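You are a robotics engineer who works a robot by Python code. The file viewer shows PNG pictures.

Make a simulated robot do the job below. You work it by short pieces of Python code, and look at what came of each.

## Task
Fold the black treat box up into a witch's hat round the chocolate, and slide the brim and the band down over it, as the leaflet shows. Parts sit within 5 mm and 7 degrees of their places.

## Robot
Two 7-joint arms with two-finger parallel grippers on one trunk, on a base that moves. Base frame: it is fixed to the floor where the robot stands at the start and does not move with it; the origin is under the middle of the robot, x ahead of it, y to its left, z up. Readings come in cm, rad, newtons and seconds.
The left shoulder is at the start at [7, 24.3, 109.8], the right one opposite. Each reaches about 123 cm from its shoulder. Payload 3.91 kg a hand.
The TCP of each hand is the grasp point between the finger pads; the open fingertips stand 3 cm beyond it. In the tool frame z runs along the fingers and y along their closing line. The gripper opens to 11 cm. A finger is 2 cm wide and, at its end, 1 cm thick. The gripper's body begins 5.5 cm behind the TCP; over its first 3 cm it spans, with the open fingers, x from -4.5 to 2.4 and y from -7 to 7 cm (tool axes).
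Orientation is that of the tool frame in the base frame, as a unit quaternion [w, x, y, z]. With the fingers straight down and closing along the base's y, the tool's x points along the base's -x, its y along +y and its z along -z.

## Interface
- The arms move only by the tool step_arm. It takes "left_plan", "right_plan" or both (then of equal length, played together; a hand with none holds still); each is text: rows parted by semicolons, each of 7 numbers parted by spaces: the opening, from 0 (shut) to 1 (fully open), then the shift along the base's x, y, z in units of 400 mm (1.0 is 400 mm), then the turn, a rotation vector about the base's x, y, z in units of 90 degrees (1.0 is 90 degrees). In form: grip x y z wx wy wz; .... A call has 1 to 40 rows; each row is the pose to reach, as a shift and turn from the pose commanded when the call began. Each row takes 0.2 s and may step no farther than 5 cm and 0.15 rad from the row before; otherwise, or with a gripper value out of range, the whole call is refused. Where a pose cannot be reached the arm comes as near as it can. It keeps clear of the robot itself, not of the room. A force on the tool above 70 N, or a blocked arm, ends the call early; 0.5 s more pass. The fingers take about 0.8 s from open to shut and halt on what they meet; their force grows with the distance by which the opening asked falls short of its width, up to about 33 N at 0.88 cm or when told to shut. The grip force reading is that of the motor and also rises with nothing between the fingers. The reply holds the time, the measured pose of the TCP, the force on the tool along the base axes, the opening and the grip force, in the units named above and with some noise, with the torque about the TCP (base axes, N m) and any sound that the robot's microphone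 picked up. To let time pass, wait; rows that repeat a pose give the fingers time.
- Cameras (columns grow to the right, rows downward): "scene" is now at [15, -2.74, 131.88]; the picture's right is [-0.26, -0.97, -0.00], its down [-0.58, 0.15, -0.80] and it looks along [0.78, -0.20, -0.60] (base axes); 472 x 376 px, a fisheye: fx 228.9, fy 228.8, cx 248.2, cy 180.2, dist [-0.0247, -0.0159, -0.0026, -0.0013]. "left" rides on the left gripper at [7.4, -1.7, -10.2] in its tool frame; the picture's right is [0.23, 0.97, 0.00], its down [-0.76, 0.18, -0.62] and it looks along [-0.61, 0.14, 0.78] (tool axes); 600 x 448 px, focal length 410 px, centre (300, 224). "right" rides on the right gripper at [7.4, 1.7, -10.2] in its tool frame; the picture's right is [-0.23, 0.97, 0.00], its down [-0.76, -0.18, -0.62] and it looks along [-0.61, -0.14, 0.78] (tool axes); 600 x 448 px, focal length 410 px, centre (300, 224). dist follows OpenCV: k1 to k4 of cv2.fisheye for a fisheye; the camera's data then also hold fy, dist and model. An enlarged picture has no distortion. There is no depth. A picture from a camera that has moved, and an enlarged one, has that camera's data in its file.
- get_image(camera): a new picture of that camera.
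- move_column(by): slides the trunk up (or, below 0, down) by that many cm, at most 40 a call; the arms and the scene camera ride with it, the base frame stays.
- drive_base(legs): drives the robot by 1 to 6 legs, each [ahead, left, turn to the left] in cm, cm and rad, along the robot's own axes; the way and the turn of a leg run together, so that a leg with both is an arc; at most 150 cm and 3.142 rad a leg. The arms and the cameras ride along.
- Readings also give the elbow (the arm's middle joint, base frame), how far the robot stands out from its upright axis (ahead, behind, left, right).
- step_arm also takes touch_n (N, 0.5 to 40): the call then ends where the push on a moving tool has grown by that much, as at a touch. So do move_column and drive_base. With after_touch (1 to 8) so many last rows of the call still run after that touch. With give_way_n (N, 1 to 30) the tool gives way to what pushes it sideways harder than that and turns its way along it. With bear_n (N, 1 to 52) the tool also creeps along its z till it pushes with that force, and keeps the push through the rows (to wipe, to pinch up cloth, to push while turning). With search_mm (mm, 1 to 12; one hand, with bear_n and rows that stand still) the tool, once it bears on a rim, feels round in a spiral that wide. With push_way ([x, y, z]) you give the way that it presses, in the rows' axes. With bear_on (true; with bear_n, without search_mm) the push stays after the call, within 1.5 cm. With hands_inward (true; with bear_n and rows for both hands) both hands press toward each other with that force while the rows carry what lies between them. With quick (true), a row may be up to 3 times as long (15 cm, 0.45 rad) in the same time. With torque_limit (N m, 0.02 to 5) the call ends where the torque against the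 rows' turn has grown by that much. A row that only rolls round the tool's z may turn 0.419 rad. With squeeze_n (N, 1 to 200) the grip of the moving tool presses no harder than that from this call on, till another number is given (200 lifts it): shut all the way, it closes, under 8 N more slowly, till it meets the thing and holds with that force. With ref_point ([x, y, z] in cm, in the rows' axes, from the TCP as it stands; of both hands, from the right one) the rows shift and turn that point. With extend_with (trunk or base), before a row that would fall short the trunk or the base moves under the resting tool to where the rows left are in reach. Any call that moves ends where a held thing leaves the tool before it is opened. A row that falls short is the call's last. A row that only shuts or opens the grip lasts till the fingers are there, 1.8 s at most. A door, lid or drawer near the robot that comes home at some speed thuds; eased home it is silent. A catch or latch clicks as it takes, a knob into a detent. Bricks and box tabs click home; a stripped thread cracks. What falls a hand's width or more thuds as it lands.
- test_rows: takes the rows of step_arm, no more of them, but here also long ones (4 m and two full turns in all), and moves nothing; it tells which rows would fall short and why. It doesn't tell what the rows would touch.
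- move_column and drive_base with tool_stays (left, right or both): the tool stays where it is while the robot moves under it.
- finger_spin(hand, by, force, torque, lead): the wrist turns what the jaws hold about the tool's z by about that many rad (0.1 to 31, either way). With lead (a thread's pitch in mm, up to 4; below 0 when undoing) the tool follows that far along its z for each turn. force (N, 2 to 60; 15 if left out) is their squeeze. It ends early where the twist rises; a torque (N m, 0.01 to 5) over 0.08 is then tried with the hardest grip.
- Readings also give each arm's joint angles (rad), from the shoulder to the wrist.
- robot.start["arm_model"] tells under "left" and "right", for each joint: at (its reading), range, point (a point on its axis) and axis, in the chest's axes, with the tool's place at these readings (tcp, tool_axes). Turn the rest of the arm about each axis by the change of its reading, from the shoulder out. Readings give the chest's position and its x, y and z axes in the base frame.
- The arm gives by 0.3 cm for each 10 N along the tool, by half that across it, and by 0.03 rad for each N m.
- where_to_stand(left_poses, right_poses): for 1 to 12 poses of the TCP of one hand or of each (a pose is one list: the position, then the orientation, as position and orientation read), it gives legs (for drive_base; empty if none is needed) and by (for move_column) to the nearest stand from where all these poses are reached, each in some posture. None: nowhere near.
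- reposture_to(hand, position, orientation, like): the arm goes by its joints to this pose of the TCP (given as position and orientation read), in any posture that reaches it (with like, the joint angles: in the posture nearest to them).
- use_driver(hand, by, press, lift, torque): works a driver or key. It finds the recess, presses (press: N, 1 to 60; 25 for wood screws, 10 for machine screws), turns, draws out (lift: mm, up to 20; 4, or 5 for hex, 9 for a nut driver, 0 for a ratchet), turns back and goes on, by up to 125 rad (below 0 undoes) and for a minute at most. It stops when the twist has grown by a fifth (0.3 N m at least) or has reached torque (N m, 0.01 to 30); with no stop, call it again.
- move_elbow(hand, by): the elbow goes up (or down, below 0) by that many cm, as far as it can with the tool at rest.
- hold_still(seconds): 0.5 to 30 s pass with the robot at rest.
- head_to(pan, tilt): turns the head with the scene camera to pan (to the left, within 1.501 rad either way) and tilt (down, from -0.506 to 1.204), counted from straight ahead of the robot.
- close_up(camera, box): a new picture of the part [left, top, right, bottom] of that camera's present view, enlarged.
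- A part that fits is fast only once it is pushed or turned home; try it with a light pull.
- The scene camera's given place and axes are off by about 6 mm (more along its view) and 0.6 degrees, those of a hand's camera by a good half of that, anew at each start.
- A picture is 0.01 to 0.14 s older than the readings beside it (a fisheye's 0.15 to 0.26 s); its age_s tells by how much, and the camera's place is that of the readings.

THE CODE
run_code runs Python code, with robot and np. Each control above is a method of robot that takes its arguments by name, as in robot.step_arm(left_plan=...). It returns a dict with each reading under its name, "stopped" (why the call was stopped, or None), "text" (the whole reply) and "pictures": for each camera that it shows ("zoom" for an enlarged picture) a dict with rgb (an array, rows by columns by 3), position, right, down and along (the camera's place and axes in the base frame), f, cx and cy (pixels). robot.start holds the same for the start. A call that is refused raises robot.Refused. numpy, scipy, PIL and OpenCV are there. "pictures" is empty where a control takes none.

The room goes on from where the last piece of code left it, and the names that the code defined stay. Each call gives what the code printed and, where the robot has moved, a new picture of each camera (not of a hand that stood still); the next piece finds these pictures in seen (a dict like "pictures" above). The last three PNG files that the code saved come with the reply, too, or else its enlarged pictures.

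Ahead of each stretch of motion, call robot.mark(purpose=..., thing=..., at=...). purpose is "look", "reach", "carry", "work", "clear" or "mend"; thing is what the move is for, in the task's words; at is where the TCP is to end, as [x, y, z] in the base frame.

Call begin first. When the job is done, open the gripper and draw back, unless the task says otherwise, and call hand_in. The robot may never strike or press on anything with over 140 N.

Request:
begin()

```text
The code runs in /workdir/runs/start0.
t: 0.0
left_position: [88.75, 10.12, 108.44]
left_orientation: [0.0, 0.0, 1.0, 0.001]
left_ft_force: [-0.2, 0.7, 0.4]
left_torque: [-0.01, 0.03, 0.02]
left_gripper_width: 11.01
left_grip_force: 0.0
left_joint angles: [1.611, 0.489, -1.279, 1.417, -1.588, 1.878, -2.21]
left_elbow: [56.48, 46.28, 112.79]
right_position: [52.66, -52.0, 110.49]
right_orientation: [-0.001, -0.001, 1.0, 0.001]
right_ft_force: [-0.7, 0.1, 0.3]
right_torque: [-0.01, 0.0, 0.02]
right_gripper_width: 10.98
right_grip_force: 0.0
right_joint angles: [0.164, 1.854, 0.094, 2.15, -1.197, 1.627, -2.562]
right_elbow: [7.9, -76.15, 125.86]
trunk travel left (down, up): [-54.3, 39.7]
robot x, y, heading: [-0.38, -0.19, 0.004]
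stands out: [95.0, 27.0, 55.6, 85.9]
chest position: [0.82, -0.32, 109.79]
chest axes: [[1.0, 0.0, -0.0083], [0.0, 1.0, 0.0029], [0.0083, -0.0029, 1.0]]
head pan, tilt: [-0.258, 0.632]
at 0 s; pictures: scene, right, left
```

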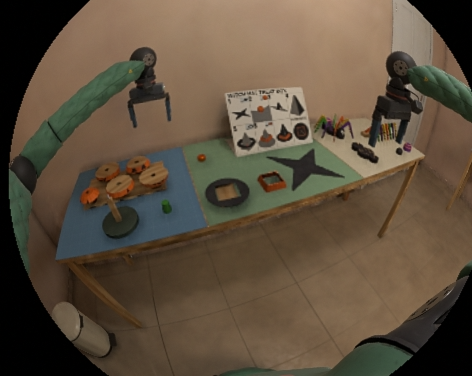

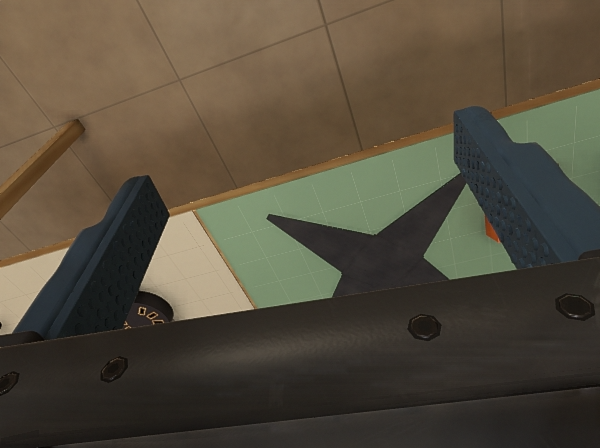

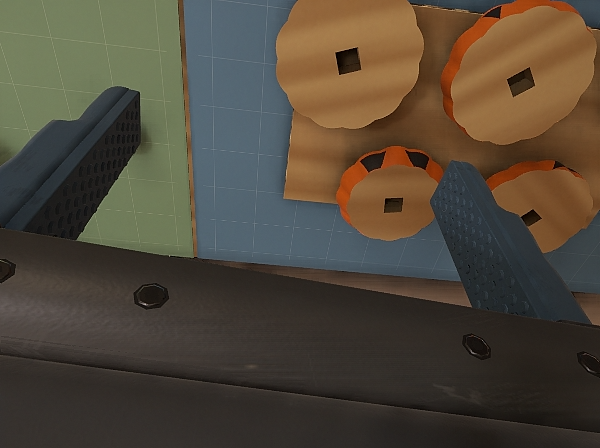

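```python
import cv2
from PIL import Image
def save(p,name):
    Image.fromarray(np.asarray(p['rgb']).astype(np.uint8)).save(name)
r=robot.close_up(camera='scene',box=[220,82,320,162])
print(r['text'])
save(r['pictures']['zoom'],'a.png')
r=robot.close_up(camera='scene',box=[190,135,290,215])
save(r['pictures']['zoom'],'b.png')
r=robot.close_up(camera='scene',box=[255,130,355,210])
save(r['pictures']['zoom'],'c.png')
print({k:v for k,v in r['pictures']['zoom'].items() if k!='rgb'}, r['pictures']['zoom']['rgb'].shape)
print(robot.start.keys())
print(robot.start['arm_model'])
for c,p in robot.start['pictures'].items(): print(c,{k:v for k,v in p.items() if k!='rgb'})
```

```text
4.26 times; it has an f, cx and cy of its own
{'position': array([ 15.  ,  -2.74, 131.88]), 'right': array([-2.557e-01, -9.668e-01, -7.000e-04]), 'down': array([-0.5773,  0.1532, -0.8021]), 'along': array([ 0.7755, -0.2047, -0.5972]), 'f': 967.3, 'cx': -28.7, 'cy': 284.5, 'age_s': 0.158} (472, 472, 3)
dict_keys(['stopped', 'text', 't', 'left_position', 'left_orientation', 'left_ft_force', 'left_torque', 'left_gripper_width', 'left_grip_force', 'left_joint angles', 'left_elbow', 'right_position', 'right_orientation', 'right_ft_force', 'right_torque', 'right_gripper_width', 'right_grip_force', 'right_joint angles', 'right_elbow', 'trunk travel left (down, up)', 'robot x, y, heading', 'stands out', 'chest position', 'chest axes', 'head pan, tilt', 'pictures', 'arm_model'])
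{'left': {'at': [1.61094, 0.48782, -1.27915, 1.41791, -1.58825, 1.87728, -2.20994], 'range': [[-1.15192, 2.96706], [-0.40143, 2.56563], [-2.56563, 2.56563], [0.03491, 2.51327], [-2.86234, 2.86234], [-2.00713, 2.00713], [-3.00197, 3.00197]], 'point': [[6.09, 15.9, 0.08], [6.09, 24.57, 0.05], [20.41, 32.17, 0.72], [55.42, 46.78, 3.45], [67.42, 36.78, 8.44], [86.56, 10.85, 19.1], [86.64, 10.83, 13.6]], 'axis': [[0.0, -1.0, 0.0029], [-0.0483, 0.0029, 0.9988], [-0.8823, -0.4688, -0.0413], [0.1809, -0.2568, -0.9494], [-0.5638, 0.7639, -0.314], [0.8026, 0.5965, 0.01], [-0.0157, 0.0045, 0.9999]], 'slides': [False, False, False, False, False, False, False], 'tcp': [86.85, 10.77, 0.1], 'tool_axes': [[-0.9999, 0.0, -0.0157], [0.0001, 1.0, -0.0045], [0.0157, -0.0045, -0.9999]]}, 'right': {'at': [0.16476, 1.85406, 0.09477, 2.15007, -1.19747, 1.62647, -2.56302], 'range': [[-1.15192, 2.96706], [-0.40143, 2.56563], [-2.56563, 2.56563], [0.03491, 2.51327], [-2.86234, 2.86234], [-2.00713, 2.00713], [-3.00197, 3.00197]], 'point': [[6.09, -15.27, 0.17], [6.09, -23.93, 0.19], [5.31, -39.5, 4.71], [7.07, -75.71, 16.2], [22.2, -69.89, 18.65], [50.51, -51.29, 20.89], [50.6, -51.32, 15.39]], 'axis': [[0.0, -1.0, 0.0029], [-0.9851, -0.0005, -0.1722], [-0.0481, -0.9593, 0.2781], [-0.2578, 0.2809, 0.9245], [0.834, 0.5479, 0.0661], [-0.5483, 0.8362, -0.0125], [0.0157, -0.0047, -0.9999]], 'slides': [False, False, False, False, False, False, False], 'tcp': [50.81, -51.38, 1.9], 'tool_axes': [[-0.9999, -0.0019, -0.0156], [-0.0019, 1.0, -0.0047], [0.0157, -0.0047, -0.9999]]}}
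scene {'position': array([ 15.  ,  -2.74, 131.88]), 'right': array([-2.557e-01, -9.668e-01, -7.000e-04]), 'down': array([-0.5773,  0.1532, -0.8021]), 'along': array([ 0.7755, -0.2047, -0.5972]), 'f': 228.9, 'cx': 248.2, 'cy': 180.2, 'fy': 228.8, 'dist': array([-0.0247, -0.0159, -0.0026, -0.0013]), 'model': 'fisheye', 'age_s': 0.158}
right {'position': array([ 45.41, -50.27, 120.63]), 'right': array([2.256e-01, 9.742e-01, 5.000e-04]), 'down': array([ 0.7623, -0.1769,  0.6225]), 'along': array([ 0.6066, -0.14  , -0.7826]), 'f': 410.2, 'cx': 300.0, 'cy': 224.0, 'age_s': 0.036}
left {'position': array([ 81.28,   8.44, 118.57]), 'right': array([-0.2269,  0.9739,  0.0012]), 'down': array([0.762 , 0.1768, 0.6229]), 'along': array([ 0.6065,  0.1422, -0.7823]), 'f': 410.2, 'cx': 300.0, 'cy': 224.0, 'age_s': 0.045}
at 0 s; pictures: a.png, b.png, c.png
```

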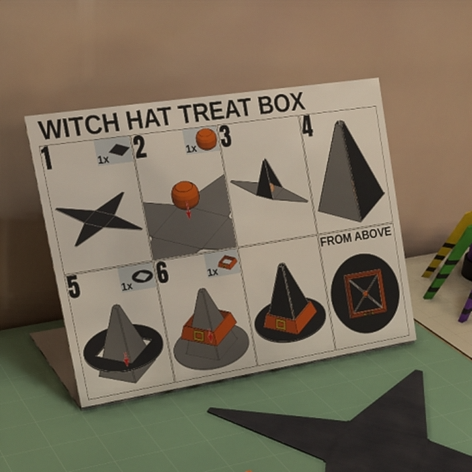

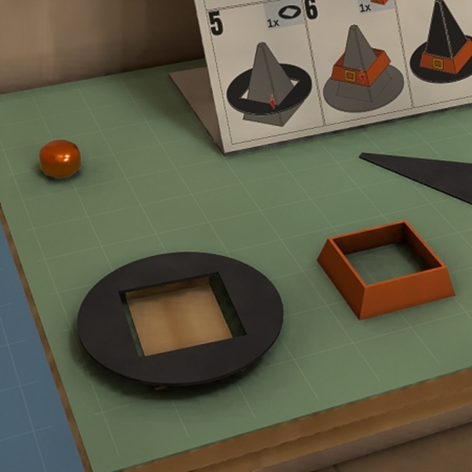

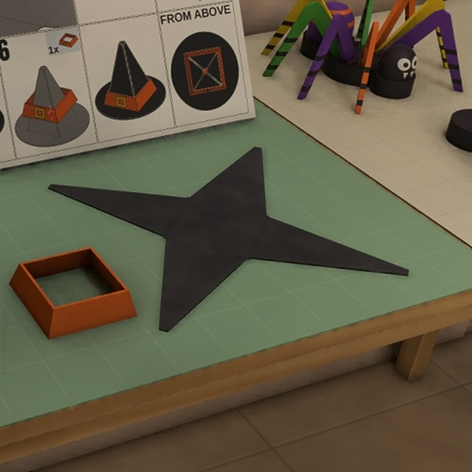

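```python
def zoom(cam,box,name,scale=2):
    r=robot.close_up(camera=cam,box=box); p=r['pictures']['zoom']
    im=Image.fromarray(p['rgb'].astype(np.uint8)); im=im.resize((im.width*scale,im.height*scale),Image.LANCZOS); im.save(name)
    print(name,r['text'],p['rgb'].shape)
    return p
zoom('scene',[226,90,274,132],'a.png')
zoom('scene',[264,86,312,128],'b.png')
zoom('scene',[228,117,276,159],'c.png')
```

```text
a.png 7.69 times; it has an f, cx and cy of its own (472, 472, 3)
b.png 7.69 times; it has an f, cx and cy of its own (472, 472, 3)
c.png 7.69 times; it has an f, cx and cy of its own (472, 472, 3)
at 0 s; pictures: a.png, b.png, c.png
```

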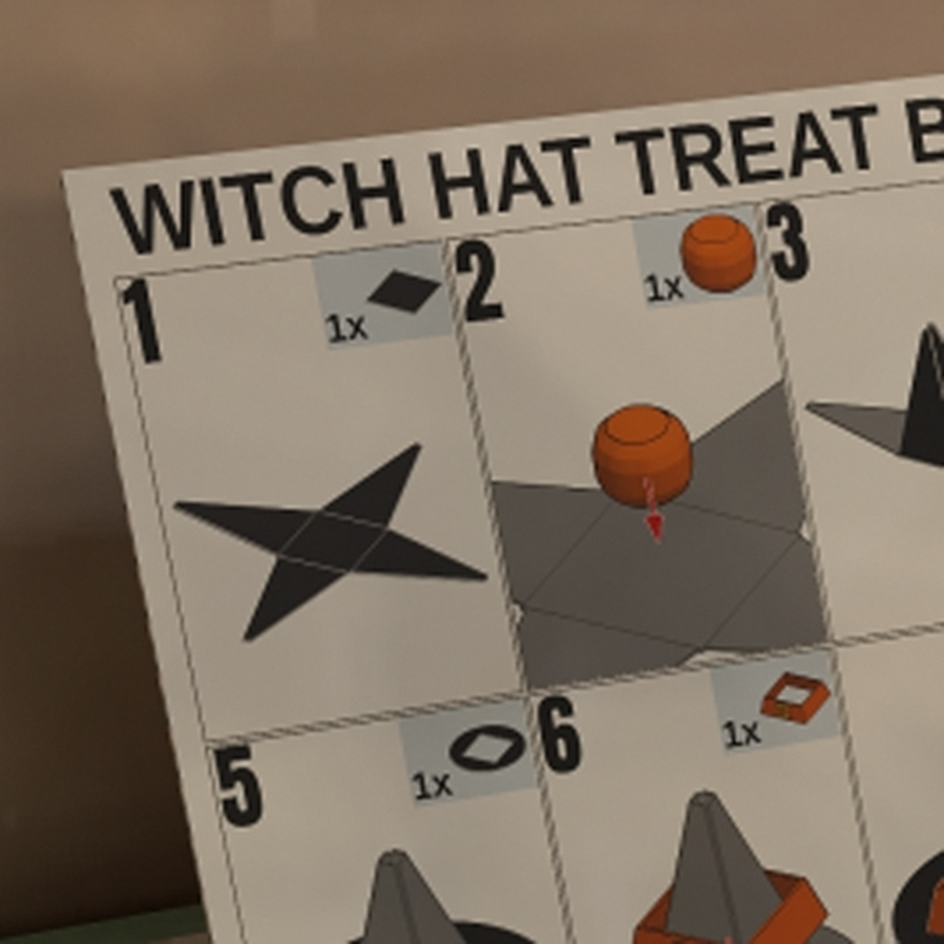

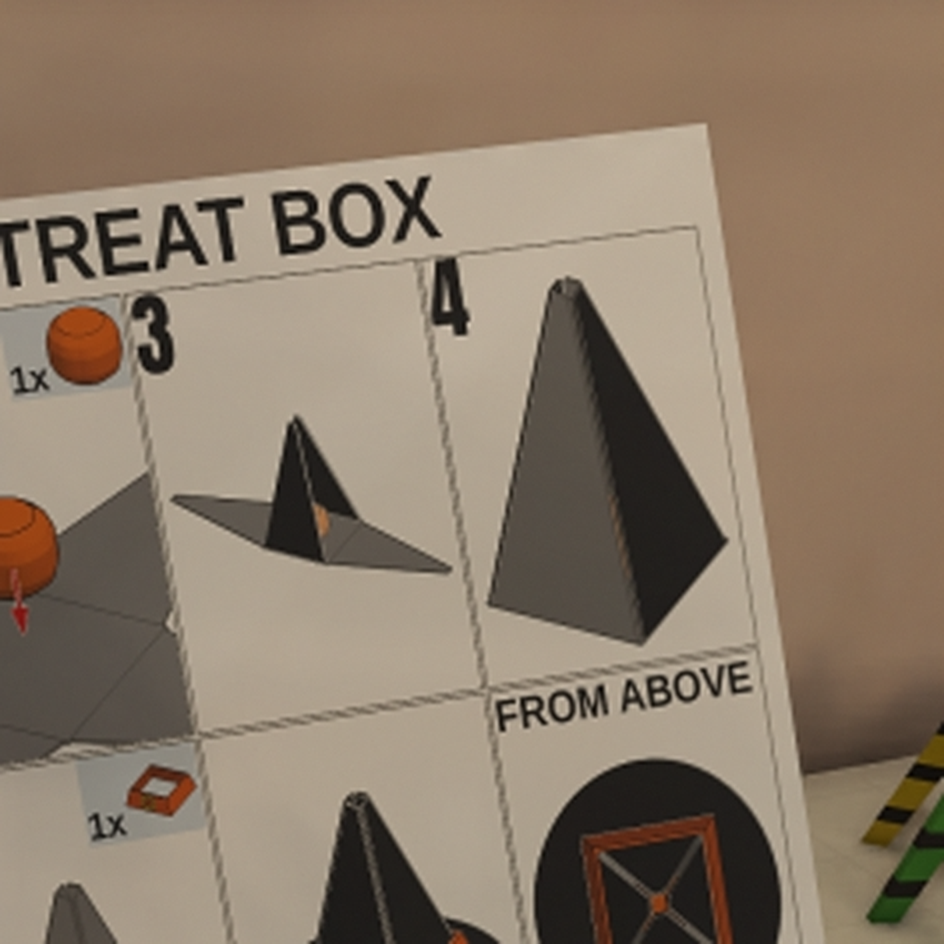

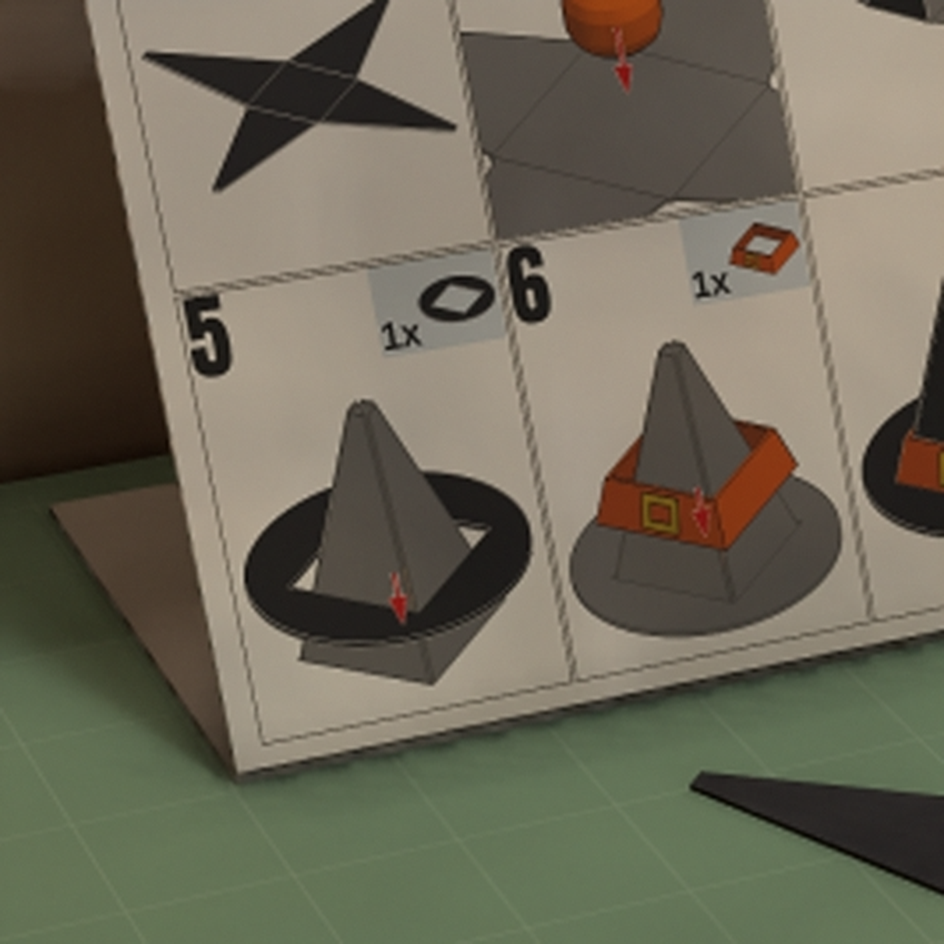

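```python
zoom('scene',[268,112,316,154],'a.png')
zbrim=zoom('scene',[200,168,256,220],'b.png')
zband=zoom('scene',[250,160,296,204],'c.png')
```

```text
a.png 7.69 times; it has an f, cx and cy of its own (472, 472, 3)
b.png 7.69 times; it has an f, cx and cy of its own (472, 472, 3)
c.png 7.69 times; it has an f, cx and cy of its own (472, 472, 3)
at 0 s; pictures: a.png, b.png, c.png
```

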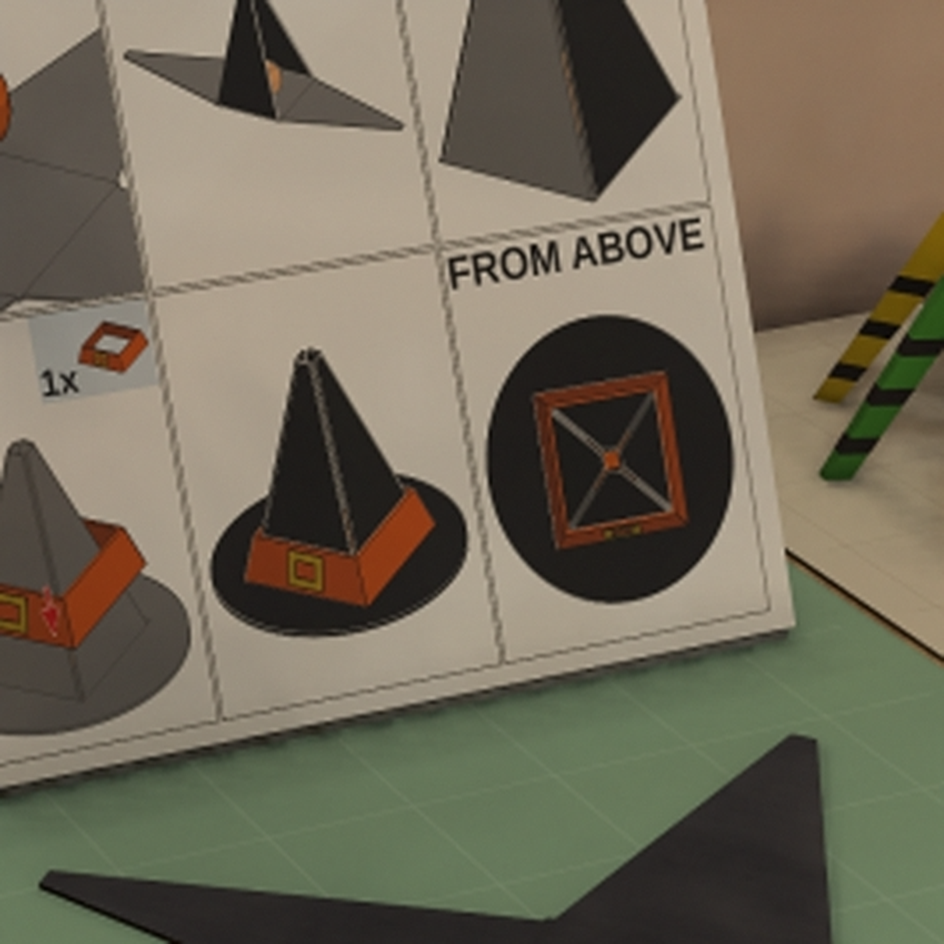

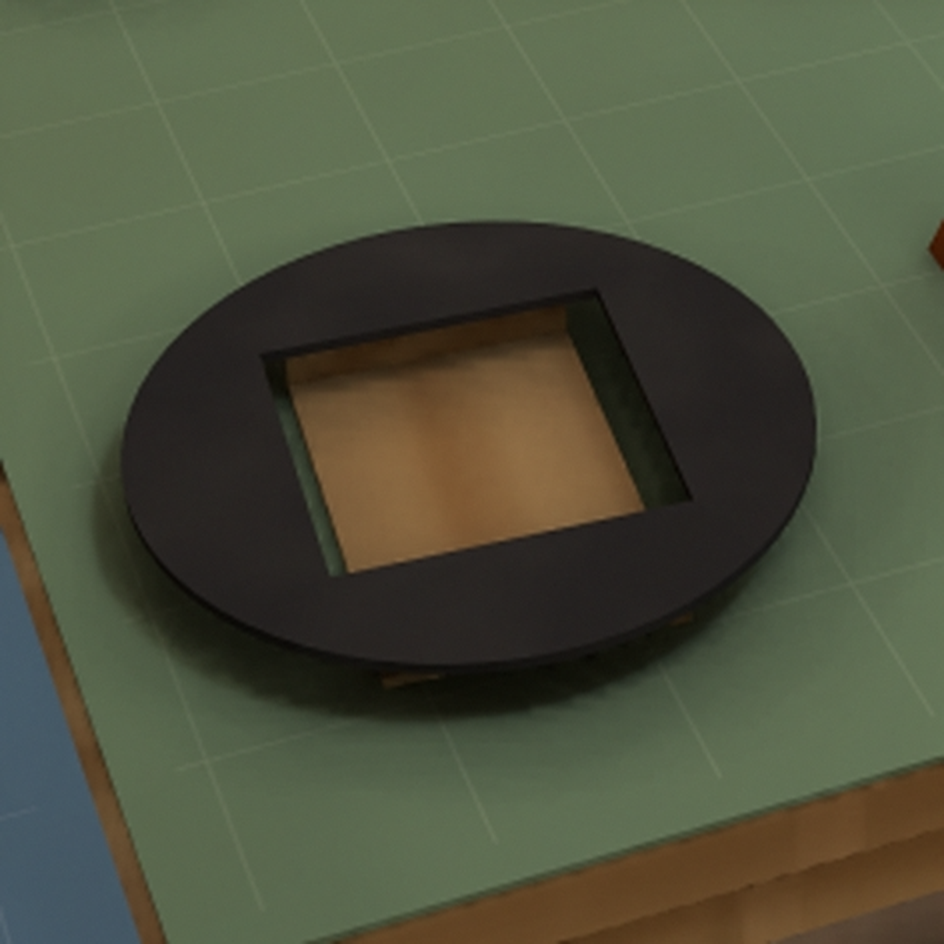

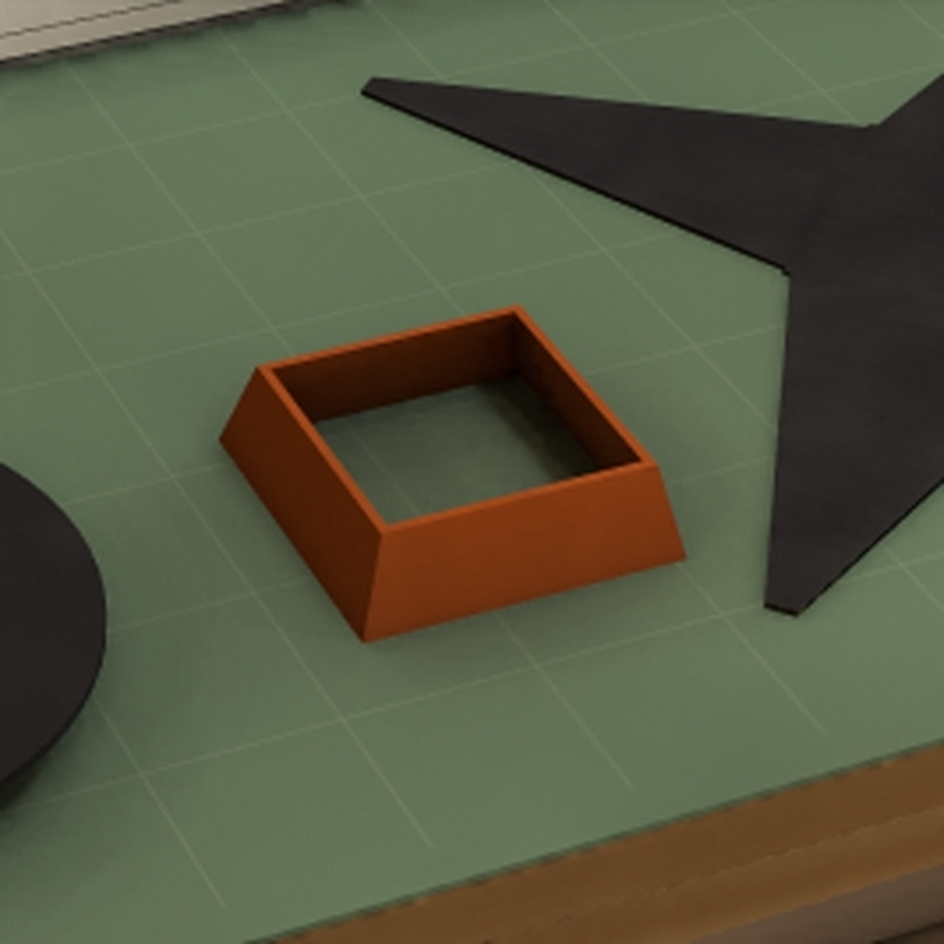

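```python
zs=zoom('scene',[263,130,349,210],'a.png')
zr=zoom('right',[250,110,510,320],'b.png')
zc=zoom('scene',[185,140,220,175],'c.png')
for p in (zs,zr,zc): print({k:v for k,v in p.items() if k!='rgb'})
```

```text
a.png 4.93 times; it has an f, cx and cy of its own (472, 472, 3)
b.png 2.13 times; it has an f, cx and cy of its own (448, 600, 3)
c.png 7.69 times; it has an f, cx and cy of its own (472, 472, 3)
{'position': array([ 15.  ,  -2.74, 131.88]), 'right': array([-2.557e-01, -9.668e-01, -7.000e-04]), 'down': array([-0.5773,  0.1532, -0.8021]), 'along': array([ 0.7755, -0.2047, -0.5972]), 'f': 1127.4, 'cx': -73.5, 'cy': 292.2, 'age_s': 0.158}
{'position': array([ 45.41, -50.27, 120.63]), 'right': array([2.256e-01, 9.742e-01, 5.000e-04]), 'down': array([ 0.7623, -0.1769,  0.6225]), 'along': array([ 0.6066, -0.14  , -0.7826]), 'f': 875.1, 'cx': 129.3, 'cy': 243.2, 'age_s': 0.036}
{'position': array([ 15.  ,  -2.74, 131.88]), 'right': array([-2.557e-01, -9.668e-01, -7.000e-04]), 'down': array([-0.5773,  0.1532, -0.8021]), 'along': array([ 0.7755, -0.2047, -0.5972]), 'f': 1760.8, 'cx': 598.1, 'cy': 416.7, 'age_s': 0.158}
at 0 s; pictures: a.png, b.png, c.png
```

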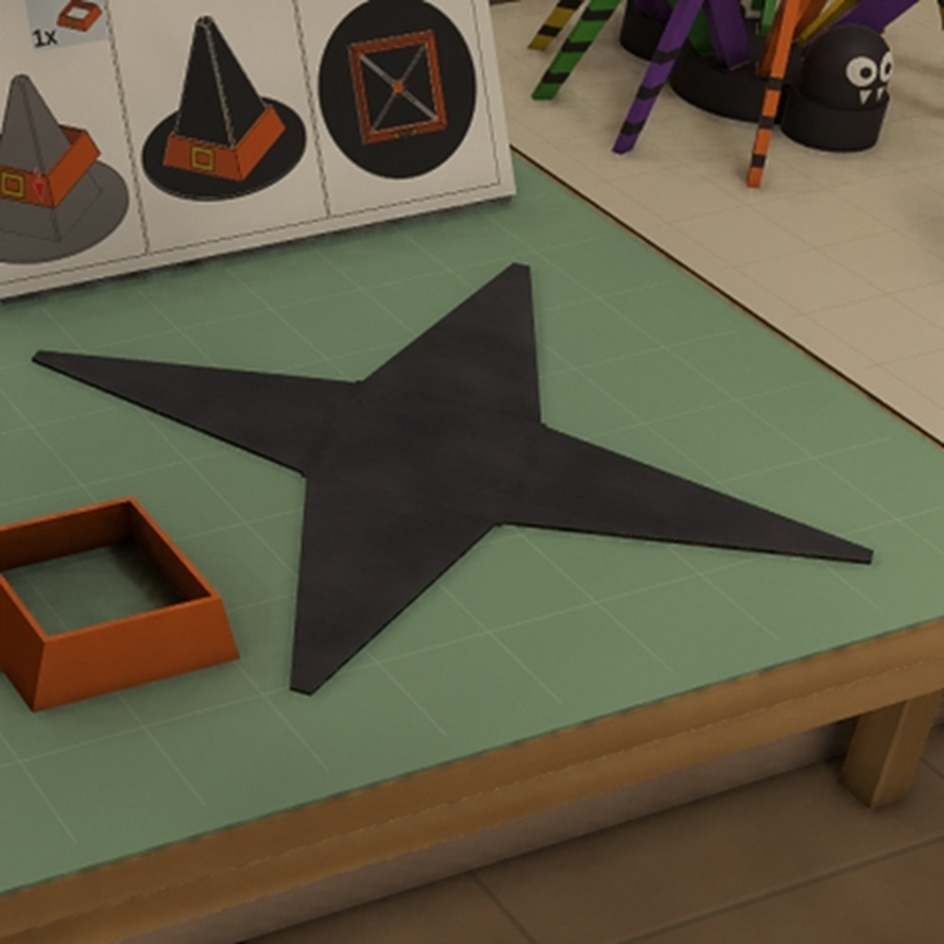

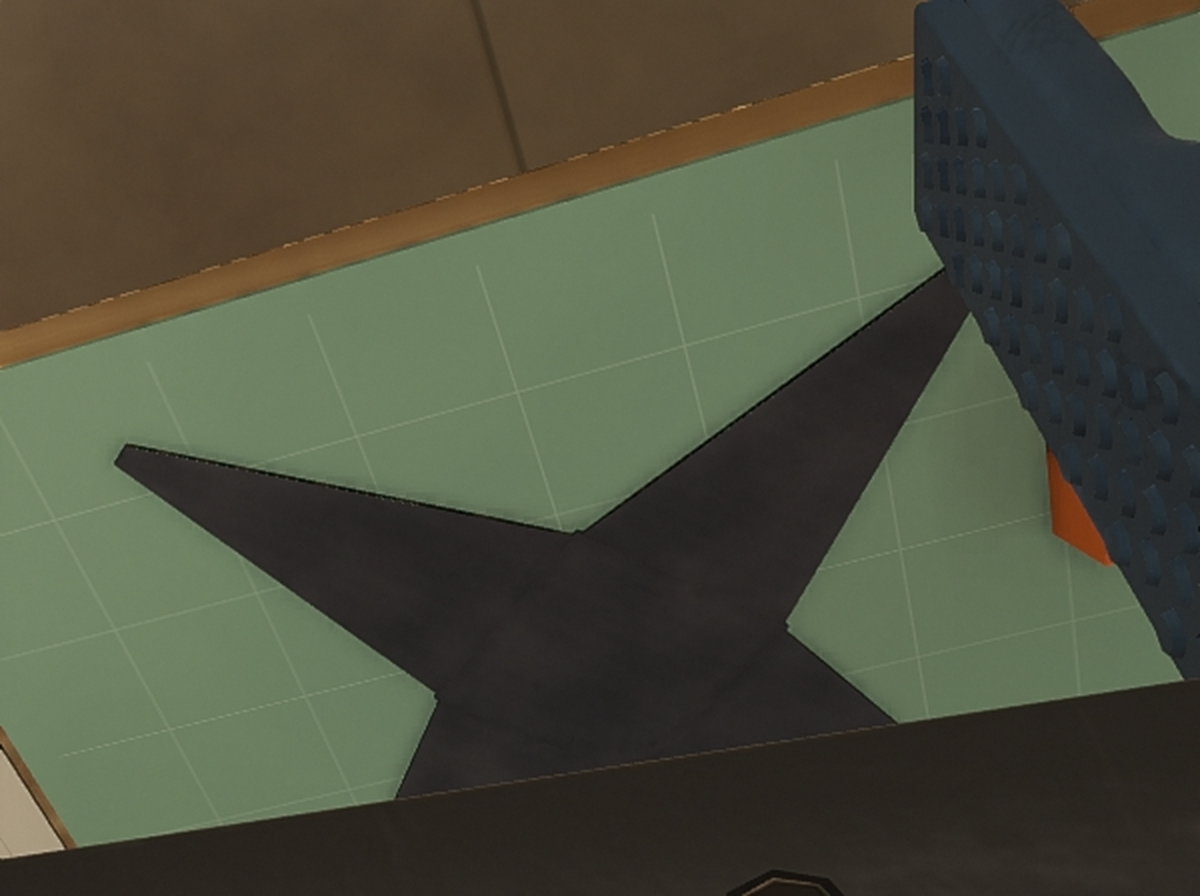

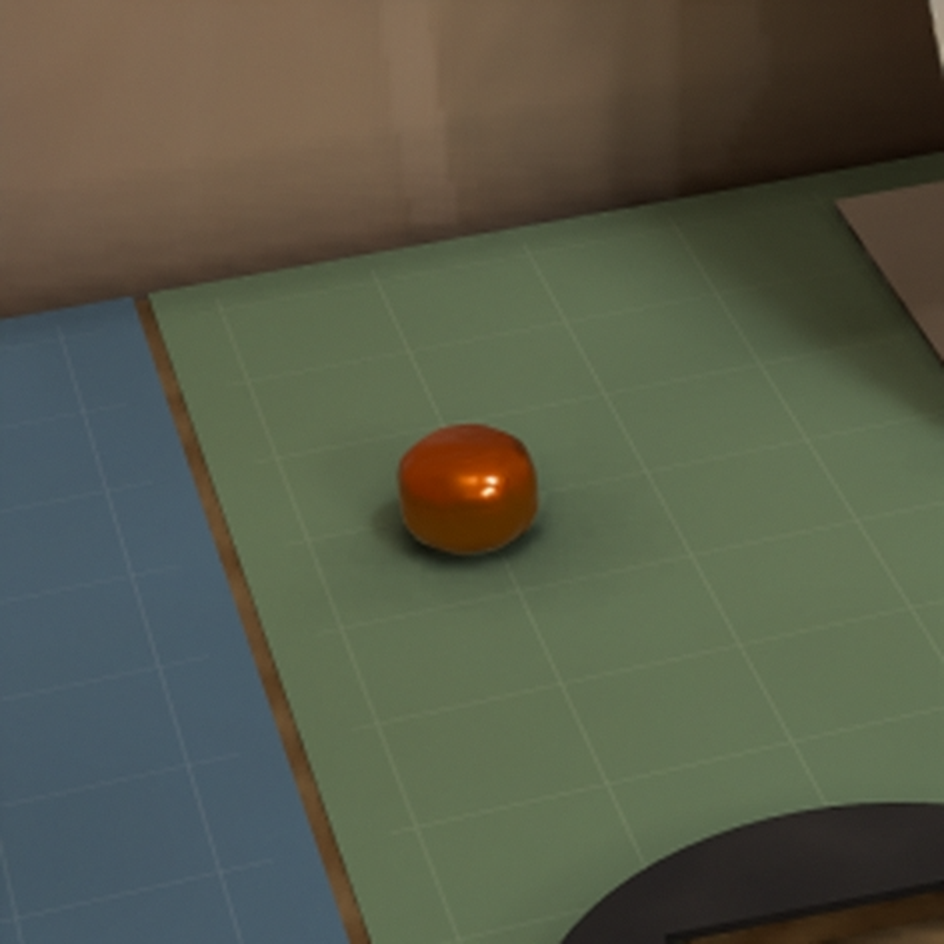

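```python
np.set_printoptions(precision=2,suppress=True,linewidth=160)
def ray(p,uv,s=2):
    u=(uv[0]+.5)/s-.5; v=(uv[1]+.5)/s-.5
    d=p['along']+p['right']*(u-p['cx'])/p['f']+p['down']*(v-p['cy'])/p['f']
    return np.array(p['position'],float),d/np.linalg.norm(d)
def tri(rays):
    A=np.zeros((3,3));b=np.zeros(3)
    for o,d in rays:
        M=np.eye(3)-np.outer(d,d);A+=M;b+=M@o
    x=np.linalg.solve(A,b)
    return x,[round(float(np.linalg.norm(np.cross(x-o,d))),2) for o,d in rays]
def onz(p,uv,z,s=2):
    o,d=ray(p,uv,s); return o+d*(z-o[2])/d[2]
def proj(p,X,s=2):
    d=np.array(X,float)-p['position']; z=d@p['along']
    return np.array([(p['cx']+p['f']*(d@p['right'])/z+.5)*s-.5,(p['cy']+p['f']*(d@p['down'])/z+.5)*s-.5])
pairs=[((872,554),(121,455)),((499,523),(580,533)),((544,425),(436,696)),((304,473),(787,627)),((239,657),(1052,532))]
for a,b in pairs: print(tri([ray(zs,a),ray(zr,b)]))
for z in (72,74,76):
    g=[onz(zr,uv,z) for uv in [(358,436),(518,390),(686,345),(860,297)]]
    print(z,[np.linalg.norm(g[i+1]-g[i]) for i in range(3)],g[0],g[-1])
```

```text
(array([ 76.19, -61.7 ,  78.14]), [0.01, 0.01])
(array([ 82.63, -48.4 ,  77.81]), [0.09, 0.09])
(array([ 89.1 , -54.08,  77.65]), [0.03, 0.03])
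(array([ 88.31, -42.14,  77.75]), [0.12, 0.12])
(array([ 81.41, -35.14,  78.12]), [3.23, 3.23])
72 [np.float64(5.716372037720749), np.float64(5.73679075308134), np.float64(5.7210113374503555)] [ 81.68 -55.12  72.  ] [ 79.82 -38.05  72.  ]
74 [np.float64(5.481275511390468), np.float64(5.5008544687678915), np.float64(5.48572401121346)] [ 80.19 -54.92  74.  ] [ 78.4  -38.55  74.  ]
76 [np.float64(5.246178985060188), np.float64(5.264918184454452), np.float64(5.250436684976554)] [ 78.7  -54.72  76.  ] [ 76.99 -39.05  76.  ]
at 0 s; pictures: none, as the robot has not moved
```

```python
Z=78.1
pts={'tipNR':(872,553),'tipNL':(301,689),'tipFL':(36,354),'tipFR':(522,264),'cN':(499,523),'cR':(544,425),'cL':(304,473),'cF':(360,381)}
P={k:onz(zs,v,Z) for k,v in pts.items()}
for k in P: print(k,P[k])
C=np.mean([P[k] for k in ['cN','cR','cL','cF']],0);print('C',C, np.mean([P[k] for k in P if 'tip' in k],0))
for k in P:
    d=P[k]-C;print(k,np.linalg.norm(d),np.degrees(np.arctan2(d[1],d[0])))
print('right cam')
for uv in [(127,445),(115,463),(580,533),(436,696),(787,627)]: print(onz(zr,uv,Z+.2))
print('band bottom');B=[onz(zband,uv,Z-.2) for uv in [(220,439),(364,642),(686,558)]];print(B,np.linalg.norm(B[0]-B[1]),np.linalg.norm(B[2]-B[1]),(B[0]+B[2])/2)
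for h in (2.5,3,3.5):
    T=[onz(zband,uv,Z-.2+h) for uv in [(258,367),(383,533),(657,463),(518,306)]];print(h,np.mean(T,0),[np.linalg.norm(T[i]-T[i-1]) for i in range(4)])
print('brim')
for h in (1.5,2,2.5,3):
    T=[onz(zbrim,uv,Z-.2+h) for uv in [(261,354),(331,577),(692,499),(599,289)]];print(h,np.mean(T,0),[np.linalg.norm(T[i]-T[i-1]) for i in range(4)],T[1]-T[0])
    print([onz(zbrim,uv,Z-.2+h) for uv in [(122,460),(817,425),(490,221),(450,661)]])
print('block',[onz(zbrim,uv,Z-.2) for uv in [(384,688),(693,621)]])
print('choc',onz(zc,(469,488),Z+1.3), 140/2/zc['f']*np.linalg.norm(onz(zc,(469,488),Z+1.3)-zc['position']))
print('leaflet',onz(zs,(515,197),Z),onz(zs,(0,298),Z))
print('table edge',onz(zs,(0,892),Z),onz(zs,(943,617),Z))
```

```text
tipNR [ 76.3  -61.79  78.1 ]
tipNL [ 74.18 -35.76  78.1 ]
tipFL [ 99.98 -33.92  78.1 ]
tipFR [102.01 -59.85  78.1 ]
cN [ 82.12 -48.14  78.1 ]
cR [ 88.44 -53.64  78.1 ]
cL [ 87.64 -41.85  78.1 ]
cF [ 93.93 -47.39  78.1 ]
C [ 88.03 -47.76  78.1 ] [ 88.12 -47.83  78.1 ]
tipNR 18.289140607515893 -129.89707649515975
tipNL 18.322890388546842 139.1090845413522
tipFL 18.277299074281878 49.203551013891335
tipFR 18.479845808262187 -40.862419968659296
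cN 5.922140655946495 -176.31829118272537
cR 5.903099562119739 -86.05435248316802
cL 5.917116720088591 93.81116665775755
cF 5.908333788091706 3.5453170607253197
right cam
[ 75.73 -61.38  78.3 ]
[ 76.32 -61.92  78.3 ]
[ 82.32 -48.39  78.3 ]
[ 88.48 -54.02  78.3 ]
[ 87.92 -42.2   78.3 ]
band bottom
[array([ 84.38, -24.7 ,  77.9 ]), array([ 75.71, -25.7 ,  77.9 ]), array([ 76.73, -34.37,  77.9 ])] 8.72787144608033 8.733507281380039 [ 80.56 -29.53  77.9 ]
2.5 [ 80.66 -29.56  80.4 ] [np.float64(7.34250440373286), np.float64(7.2929384871770955), np.float64(7.374905946168025), np.float64(7.2665268567907795)]
3 [ 80.03 -29.3   80.9 ] [np.float64(7.271190258397453), np.float64(7.222105751287642), np.float64(7.303277100537019), np.float64(7.195950644117997)]
3.5 [ 79.39 -29.04  81.4 ] [np.float64(7.19987611306205), np.float64(7.151273015398189), np.float64(7.231648254906015), np.float64(7.125374431445187)]
brim
1.5 [ 78.54 -11.73  79.4 ] [np.float64(8.412063335552943), np.float64(8.376104079081658), np.float64(8.385830447266406), np.float64(8.2911012014064)] [-8.37 -0.4   0.  ]
[array([79.37, -3.69, 79.4 ]), array([ 76.47, -19.56,  79.4 ]), array([ 86.41, -13.69,  79.4 ]), array([70.77, -9.81, 79.4 ])]
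2 [ 77.94 -11.65  79.9 ] [np.float64(8.331917915054154), np.float64(8.296301258206256), np.float64(8.305934959011196), np.float64(8.21210824026495)] [-8.29 -0.39  0.  ]
[array([78.75, -3.68, 79.9 ]), array([ 75.88, -19.4 ,  79.9 ]), array([ 85.73, -13.58,  79.9 ]), array([70.24, -9.74, 79.9 ])]
2.5 [ 77.33 -11.56  80.4 ] [np.float64(8.251772494555365), np.float64(8.216498437330852), np.float64(8.226039470755993), np.float64(8.133115279123484)] [-8.21 -0.39  0.  ]
[array([78.14, -3.67, 80.4 ]), array([ 75.3 , -19.24,  80.4 ]), array([ 85.05, -13.48,  80.4 ]), array([69.71, -9.67, 80.4 ])]
3 [ 76.73 -11.48  80.9 ] [np.float64(8.171627074056575), np.float64(8.136695616455464), np.float64(8.146143982500787), np.float64(8.054122317982046)] [-8.13 -0.38 -0.  ]
[array([77.53, -3.66, 80.9 ]), array([ 74.71, -19.07,  80.9 ]), array([ 84.36, -13.37,  80.9 ]), array([69.18, -9.6 , 80.9 ])]
block [array([71.89, -8.45, 77.9 ]), array([ 72.25, -15.53,  77.9 ])]
choc [104.62  -4.76  79.4 ] 4.129476438572517
leaflet [108.63 -62.99  78.1 ] [105.4  -33.91  78.1 ]
table edge [ 66.78 -21.52  78.1 ] [ 71.85 -61.88  78.1 ]
at 0 s; pictures: none, as the robot has not moved
```

```python
fr1=zoom('right',[90,160,210,250],'a.png',1)
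fr2=zoom('right',[420,95,540,185],'b.png',1)
fl1=zoom('left',[70,75,190,165],'c.png',1)
fl2=zoom('left',[400,145,520,235],'d.png',1)
im=np.vstack([np.hstack([fr1['rgb'],fr2['rgb']]),np.hstack([fl1['rgb'],fl2['rgb']])])
import os
for f in 'abcd': os.remove(f+'.png')
Image.fromarray(np.clip(im.astype(float)*1.6,0,255).astype(np.uint8)).save('a.png')
hl=zoom('scene',[105,42,195,132],'b.png')
hr=zoom('scene',[345,45,450,150],'c.png')
```

```text
a.png 4.98 times; it has an f, cx and cy of its own (448, 600, 3)
b.png 4.98 times; it has an f, cx and cy of its own (448, 600, 3)
c.png 4.98 times; it has an f, cx and cy of its own (448, 600, 3)
d.png 4.98 times; it has an f, cx and cy of its own (448, 600, 3)
b.png 3.11 times; it has an f, cx and cy of its own (472, 472, 3)
c.png 1.03 times; it has an f, cx and cy of its own (472, 472, 3)
at 0 s; pictures: a.png, b.png, c.png
```

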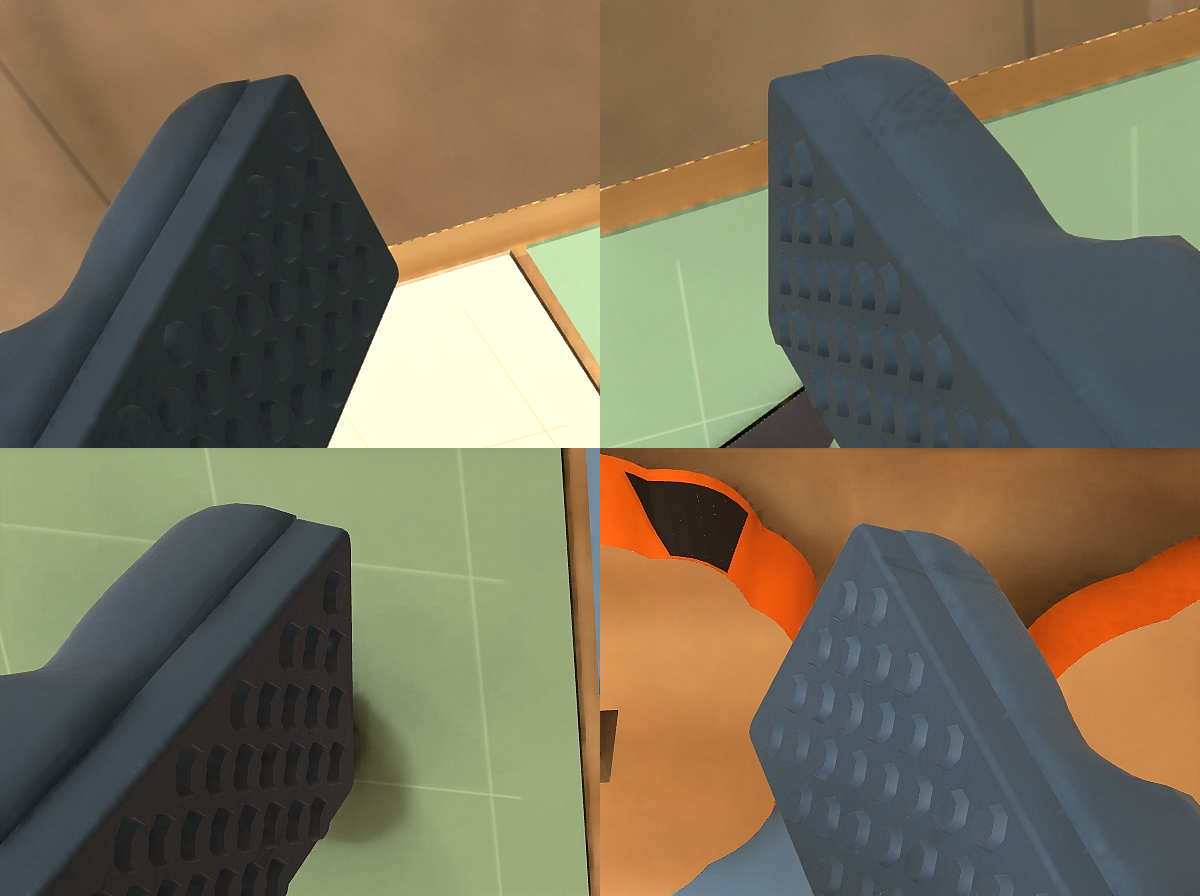

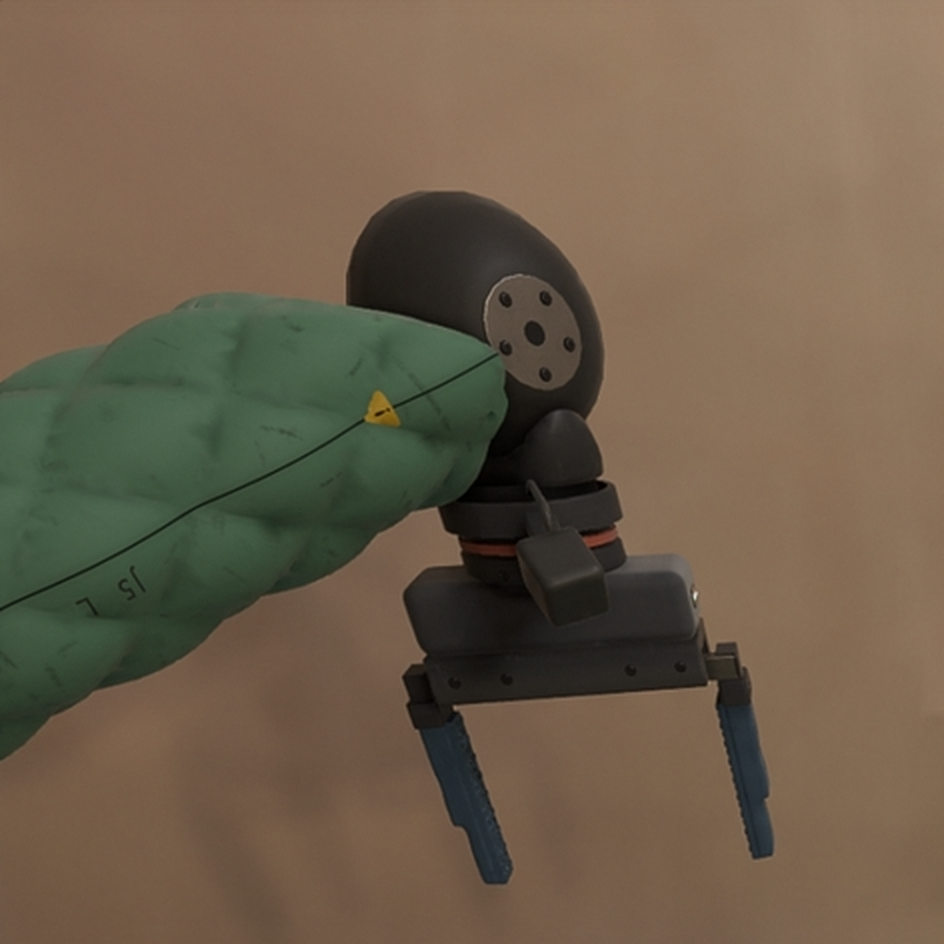

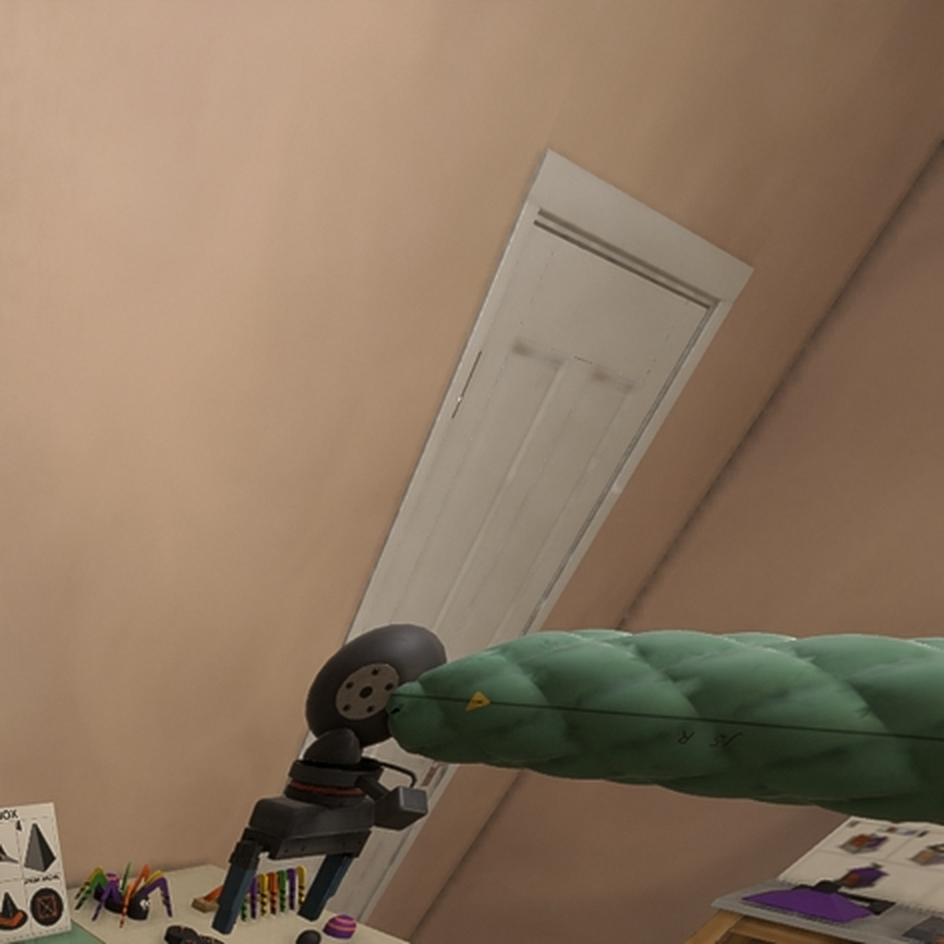

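```python
from scipy.spatial.transform import Rotation as Rot, Slerp
from scipy.optimize import least_squares
S=robot.start
def fray(p,uv):
    K=np.array([[p['f'],0,p['cx']],[0,p['fy'],p['cy']],[0,0,1]])
    x=(uv[0]-p['cx'])/p['f'];y=(uv[1]-p['cy'])/p['fy'];td=np.hypot(x,y);k=p['dist'];t=td
    for _ in range(50): t=td/(1+k[0]*t**2+k[1]*t**4+k[2]*t**6+k[3]*t**8)
    d=np.cos(t)*p['along']+np.sin(t)*(x*p['right']+y*p['down'])/td
    return p['position'],d
def fonz(p,uv,z):
    o,d=fray(p,uv);return o+d*(z-o[2])/d[2]
sp=S['pictures']['scene']
print('other table leg',fonz(sp,(448,210),0),'legs',fonz(sp,(380,236),0),fonz(sp,(141,326),0),'bin',fonz(sp,(100,348),0))
BL,BR=fonz(sp,(237,157),78),fonz(sp,(313,141.5),78);print('leaflet',BL,BR)
w=BR-BL
def res(x):
    n=np.array([-w[1],w[0],0])/np.linalg.norm(w); out=[]
    for B,uv in((BL,(225.5,93.5)),(BR,(301.5,87))):
        o,d=fray(sp,uv); out+=list(np.cross(B+n*x[0]+[0,0,x[1]]-o,d))
    return out
s=least_squares(res,[5,25]);print('leaflet back,height',s.x,s.cost)
def Rq(q): return Rot.from_quat([q[1],q[2],q[3],q[0]]).as_matrix()
def qR(R): q=Rot.from_matrix(R).as_quat(); return [q[3],q[0],q[1],q[2]]
def pose(r,h): return np.array(r[h+'_position'],float),Rq(r[h+'_orientation'])
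for h,pp,uvs,ys in (('right',fr1,[(293,73),(400,273)],-5.5),('right',fr2,[(169,78),(169,325)],5.5),('left',fl1,[(351,82),(354,333)],-5.5),('left',fl2,[(260,74),(148,285)],5.5)):
    p,R=pose(S,h)
    for uv in uvs:
        o,d=ray(pp,uv,1);o=R.T@(o-p);d=R.T@d
        print(h,'at y',o+d*(ys-o[1])/d[1],'at z=3',o+d*(3-o[2])/d[2])
p,R=pose(S,'left')
for x in(1,-1):
  for y in (5.5,-5.5): print(x,y,proj(hl,p+R@[x,y,3]))
```

```text
other table leg [  74.23 -250.93    0.  ] legs [  84.71 -132.57    0.  ] [61.06 51.71  0.  ] bin [43.  83.9  0. ]
leaflet [103.52 -20.8   78.  ] [109.71 -63.76  78.  ]
leaflet back,height [14.9  26.45] 0.15520179007324086
right at y [ 0.73 -5.5   2.81] at z=3 [ 0.64 -5.61  3.  ]
right at y [-1.16 -5.5   2.79] at z=3 [-1.3  -5.62  3.  ]
right at y [0.61 5.5  3.03] at z=3 [0.62 5.49 3.  ]
right at y [-1.34  5.5   3.03] at z=3 [-1.32  5.49  3.  ]
left at y [ 1.65 -5.5   2.62] at z=3 [ 1.48 -5.61  3.  ]
left at y [-0.16 -5.5   2.63] at z=3 [-0.38 -5.61  3.  ]
left at y [1.37 5.5  3.17] at z=3 [1.45 5.41 3.  ]
left at y [-0.6   5.5   3.19] at z=3 [-0.49  5.4   3.  ]
1 5.5 [531.09 875.32]
1 -5.5 [769.59 853.71]
-1 5.5 [537.44 860.12]
-1 -5.5 [770.62 839.45]
at 0 s; pictures: none, as the robot has not moved
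```

```python
def Rz(a): return Rot.from_rotvec([0,0,np.radians(a)]).as_matrix()
def Rax(ax,a): ax=np.array(ax,float); return Rot.from_rotvec(ax/np.linalg.norm(ax)*np.radians(a)).as_matrix()
RD=np.array([[-1.,0,0],[0,1,0],[0,0,-1]])
def dirv(a): return np.array([np.cos(np.radians(a)),np.sin(np.radians(a)),0])
UP=np.array([0,0,1.])
def ori(xaz,lean=0,toward=0):
    # tool x (camera side) at azimuth xaz; fingers then swung by lean toward azimuth 'toward'
    return Rax(np.cross(-UP,dirv(toward)),lean)@Rz(xaz-180)@RD
last=S
cmd={h:pose(S,h) for h in('left','right')}; grip={'left':1.,'right':1.}
def dense(h,wps,blend=0.):
    p,R=cmd[h];g=grip[h];D=[(p,R,g)]
    for w in wps:
        p2=np.array(w[0],float) if w[0] is not None else p;R2=w[1] if w[1] is not None else R;g2=w[2] if len(w)>2 and w[2] is not None else g
        rv=Rot.from_matrix(R2@R.T).as_rotvec()
        n=max(2,int(max(np.linalg.norm(p2-p)/.1,np.linalg.norm(rv)/.004,abs(g2-g)/.008)))
        for t in np.arange(1,n+1)/n: D.append((p+(p2-p)*t,Rot.from_rotvec(rv*t).as_matrix()@R,g+(g2-g)*t))
        p,R,g=p2,R2,g2
    if blend>0:
        Pn=np.array([d[0] for d in D]);k=int(blend/.1);N=len(D)
        D=[(Pn[i-min(k,i,N-1-i):i+min(k,i,N-1-i)+1].mean(0),D[i][1],D[i][2]) for i in range(N)]
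    return D
def cost(D,v,w):
    Pn=np.array([d[0] for d in D]);Rr=Rot.from_matrix(np.array([d[1] for d in D]));G=np.array([d[2] for d in D])
    c=np.maximum.reduce([np.linalg.norm(np.diff(Pn,axis=0),axis=1)/v,(Rr[1:]*Rr[:-1].inv()).magnitude()/w,np.abs(np.diff(G))/.25])+1e-9
    return np.r_[0,np.cumsum(c)]
def sample(D,c,n):
    sp_=np.minimum(1,np.minimum((np.arange(n)+1)/2.5,(n-np.arange(n))/3.));s=np.cumsum(sp_)/sp_.sum()*c[-1]
    out=[]
    for x in s:
        i=min(len(D)-1,max(1,int(np.searchsorted(c,x))));t=np.clip((x-c[i-1])/(c[i]-c[i-1]),0,1)
        out.append((D[i-1][0]*(1-t)+D[i][0]*t,D[i][1],D[i][2]))
    out[-1]=D[-1];return out
def text(h,rows):
    p0,R0=cmd[h];o=[]
    for p,R,g in rows:
        rv=Rot.from_matrix(R@R0.T).as_rotvec()/(np.pi/2)
        o.append(' '.join('%.5f'%x for x in [g,*((p-p0)/40),*rv]))
    return '; '.join(o)
def plan(left=None,right=None,v=3.5,w=.13,blend=3.,hold=0):
    Ds={h:dense(h,x,blend) for h,x in(('left',left),('right',right)) if x}
    cs={h:cost(D,v,w) for h,D in Ds.items()}
    n=max(2,int(np.ceil(max(c[-1] for c in cs.values())+1.8)))
    return {h:sample(Ds[h],cs[h],n)+[Ds[h][-1]]*hold for h in Ds}
def test(rows):
    r=robot.test_rows(**{h+'_plan':text(h,x) for h,x in rows.items()});print(len(list(rows.values())[0]),'rows:',r['text']);return r
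def show(r,hs=('left','right')):
    print('t',r['t'],'stopped:',r['stopped'],[l for l in r['text'].split('\n') if 'sound' in l.lower() or 'heard' in l.lower()])
    for h in hs:
        p,R=pose(r,h);print(h,p,'err',p-cmd[h][0],'rot',np.degrees(Rot.from_matrix(R@cmd[h][1].T).as_rotvec()),'F',r[h+'_ft_force'],'T',r[h+'_torque'],'w',r[h+'_gripper_width'],'gf',r[h+'_grip_force'],'\n   q',r[h+'_joint angles'],'elbow',r[h+'_elbow'])
def run(rows,**kw):
    global last
    r=robot.step_arm(**{h+'_plan':text(h,x) for h,x in rows.items()},**kw);last=r
    for h,x in rows.items():
        cmd[h]=(x[-1][0],x[-1][1]);grip[h]=x[-1][2]
    show(r,rows.keys())
    if r['stopped'] or 'bear_n' in kw or 'give_way_n' in kw:
        for h in rows: cmd[h]=pose(r,h)
    return r
choc=np.array([104.6,-4.5,79.6])
Rch=ori(175,20,-5)
pg=np.array([choc[0],choc[1],79.7])-Rch[:,2]*2.0
pre=pg-Rch[:,2]*9
rows=plan(left=[(pre,Rch,0.65)])
t=test(rows)
```

```text
10 rows: every row is in reach
at 0 s; pictures: scene
```

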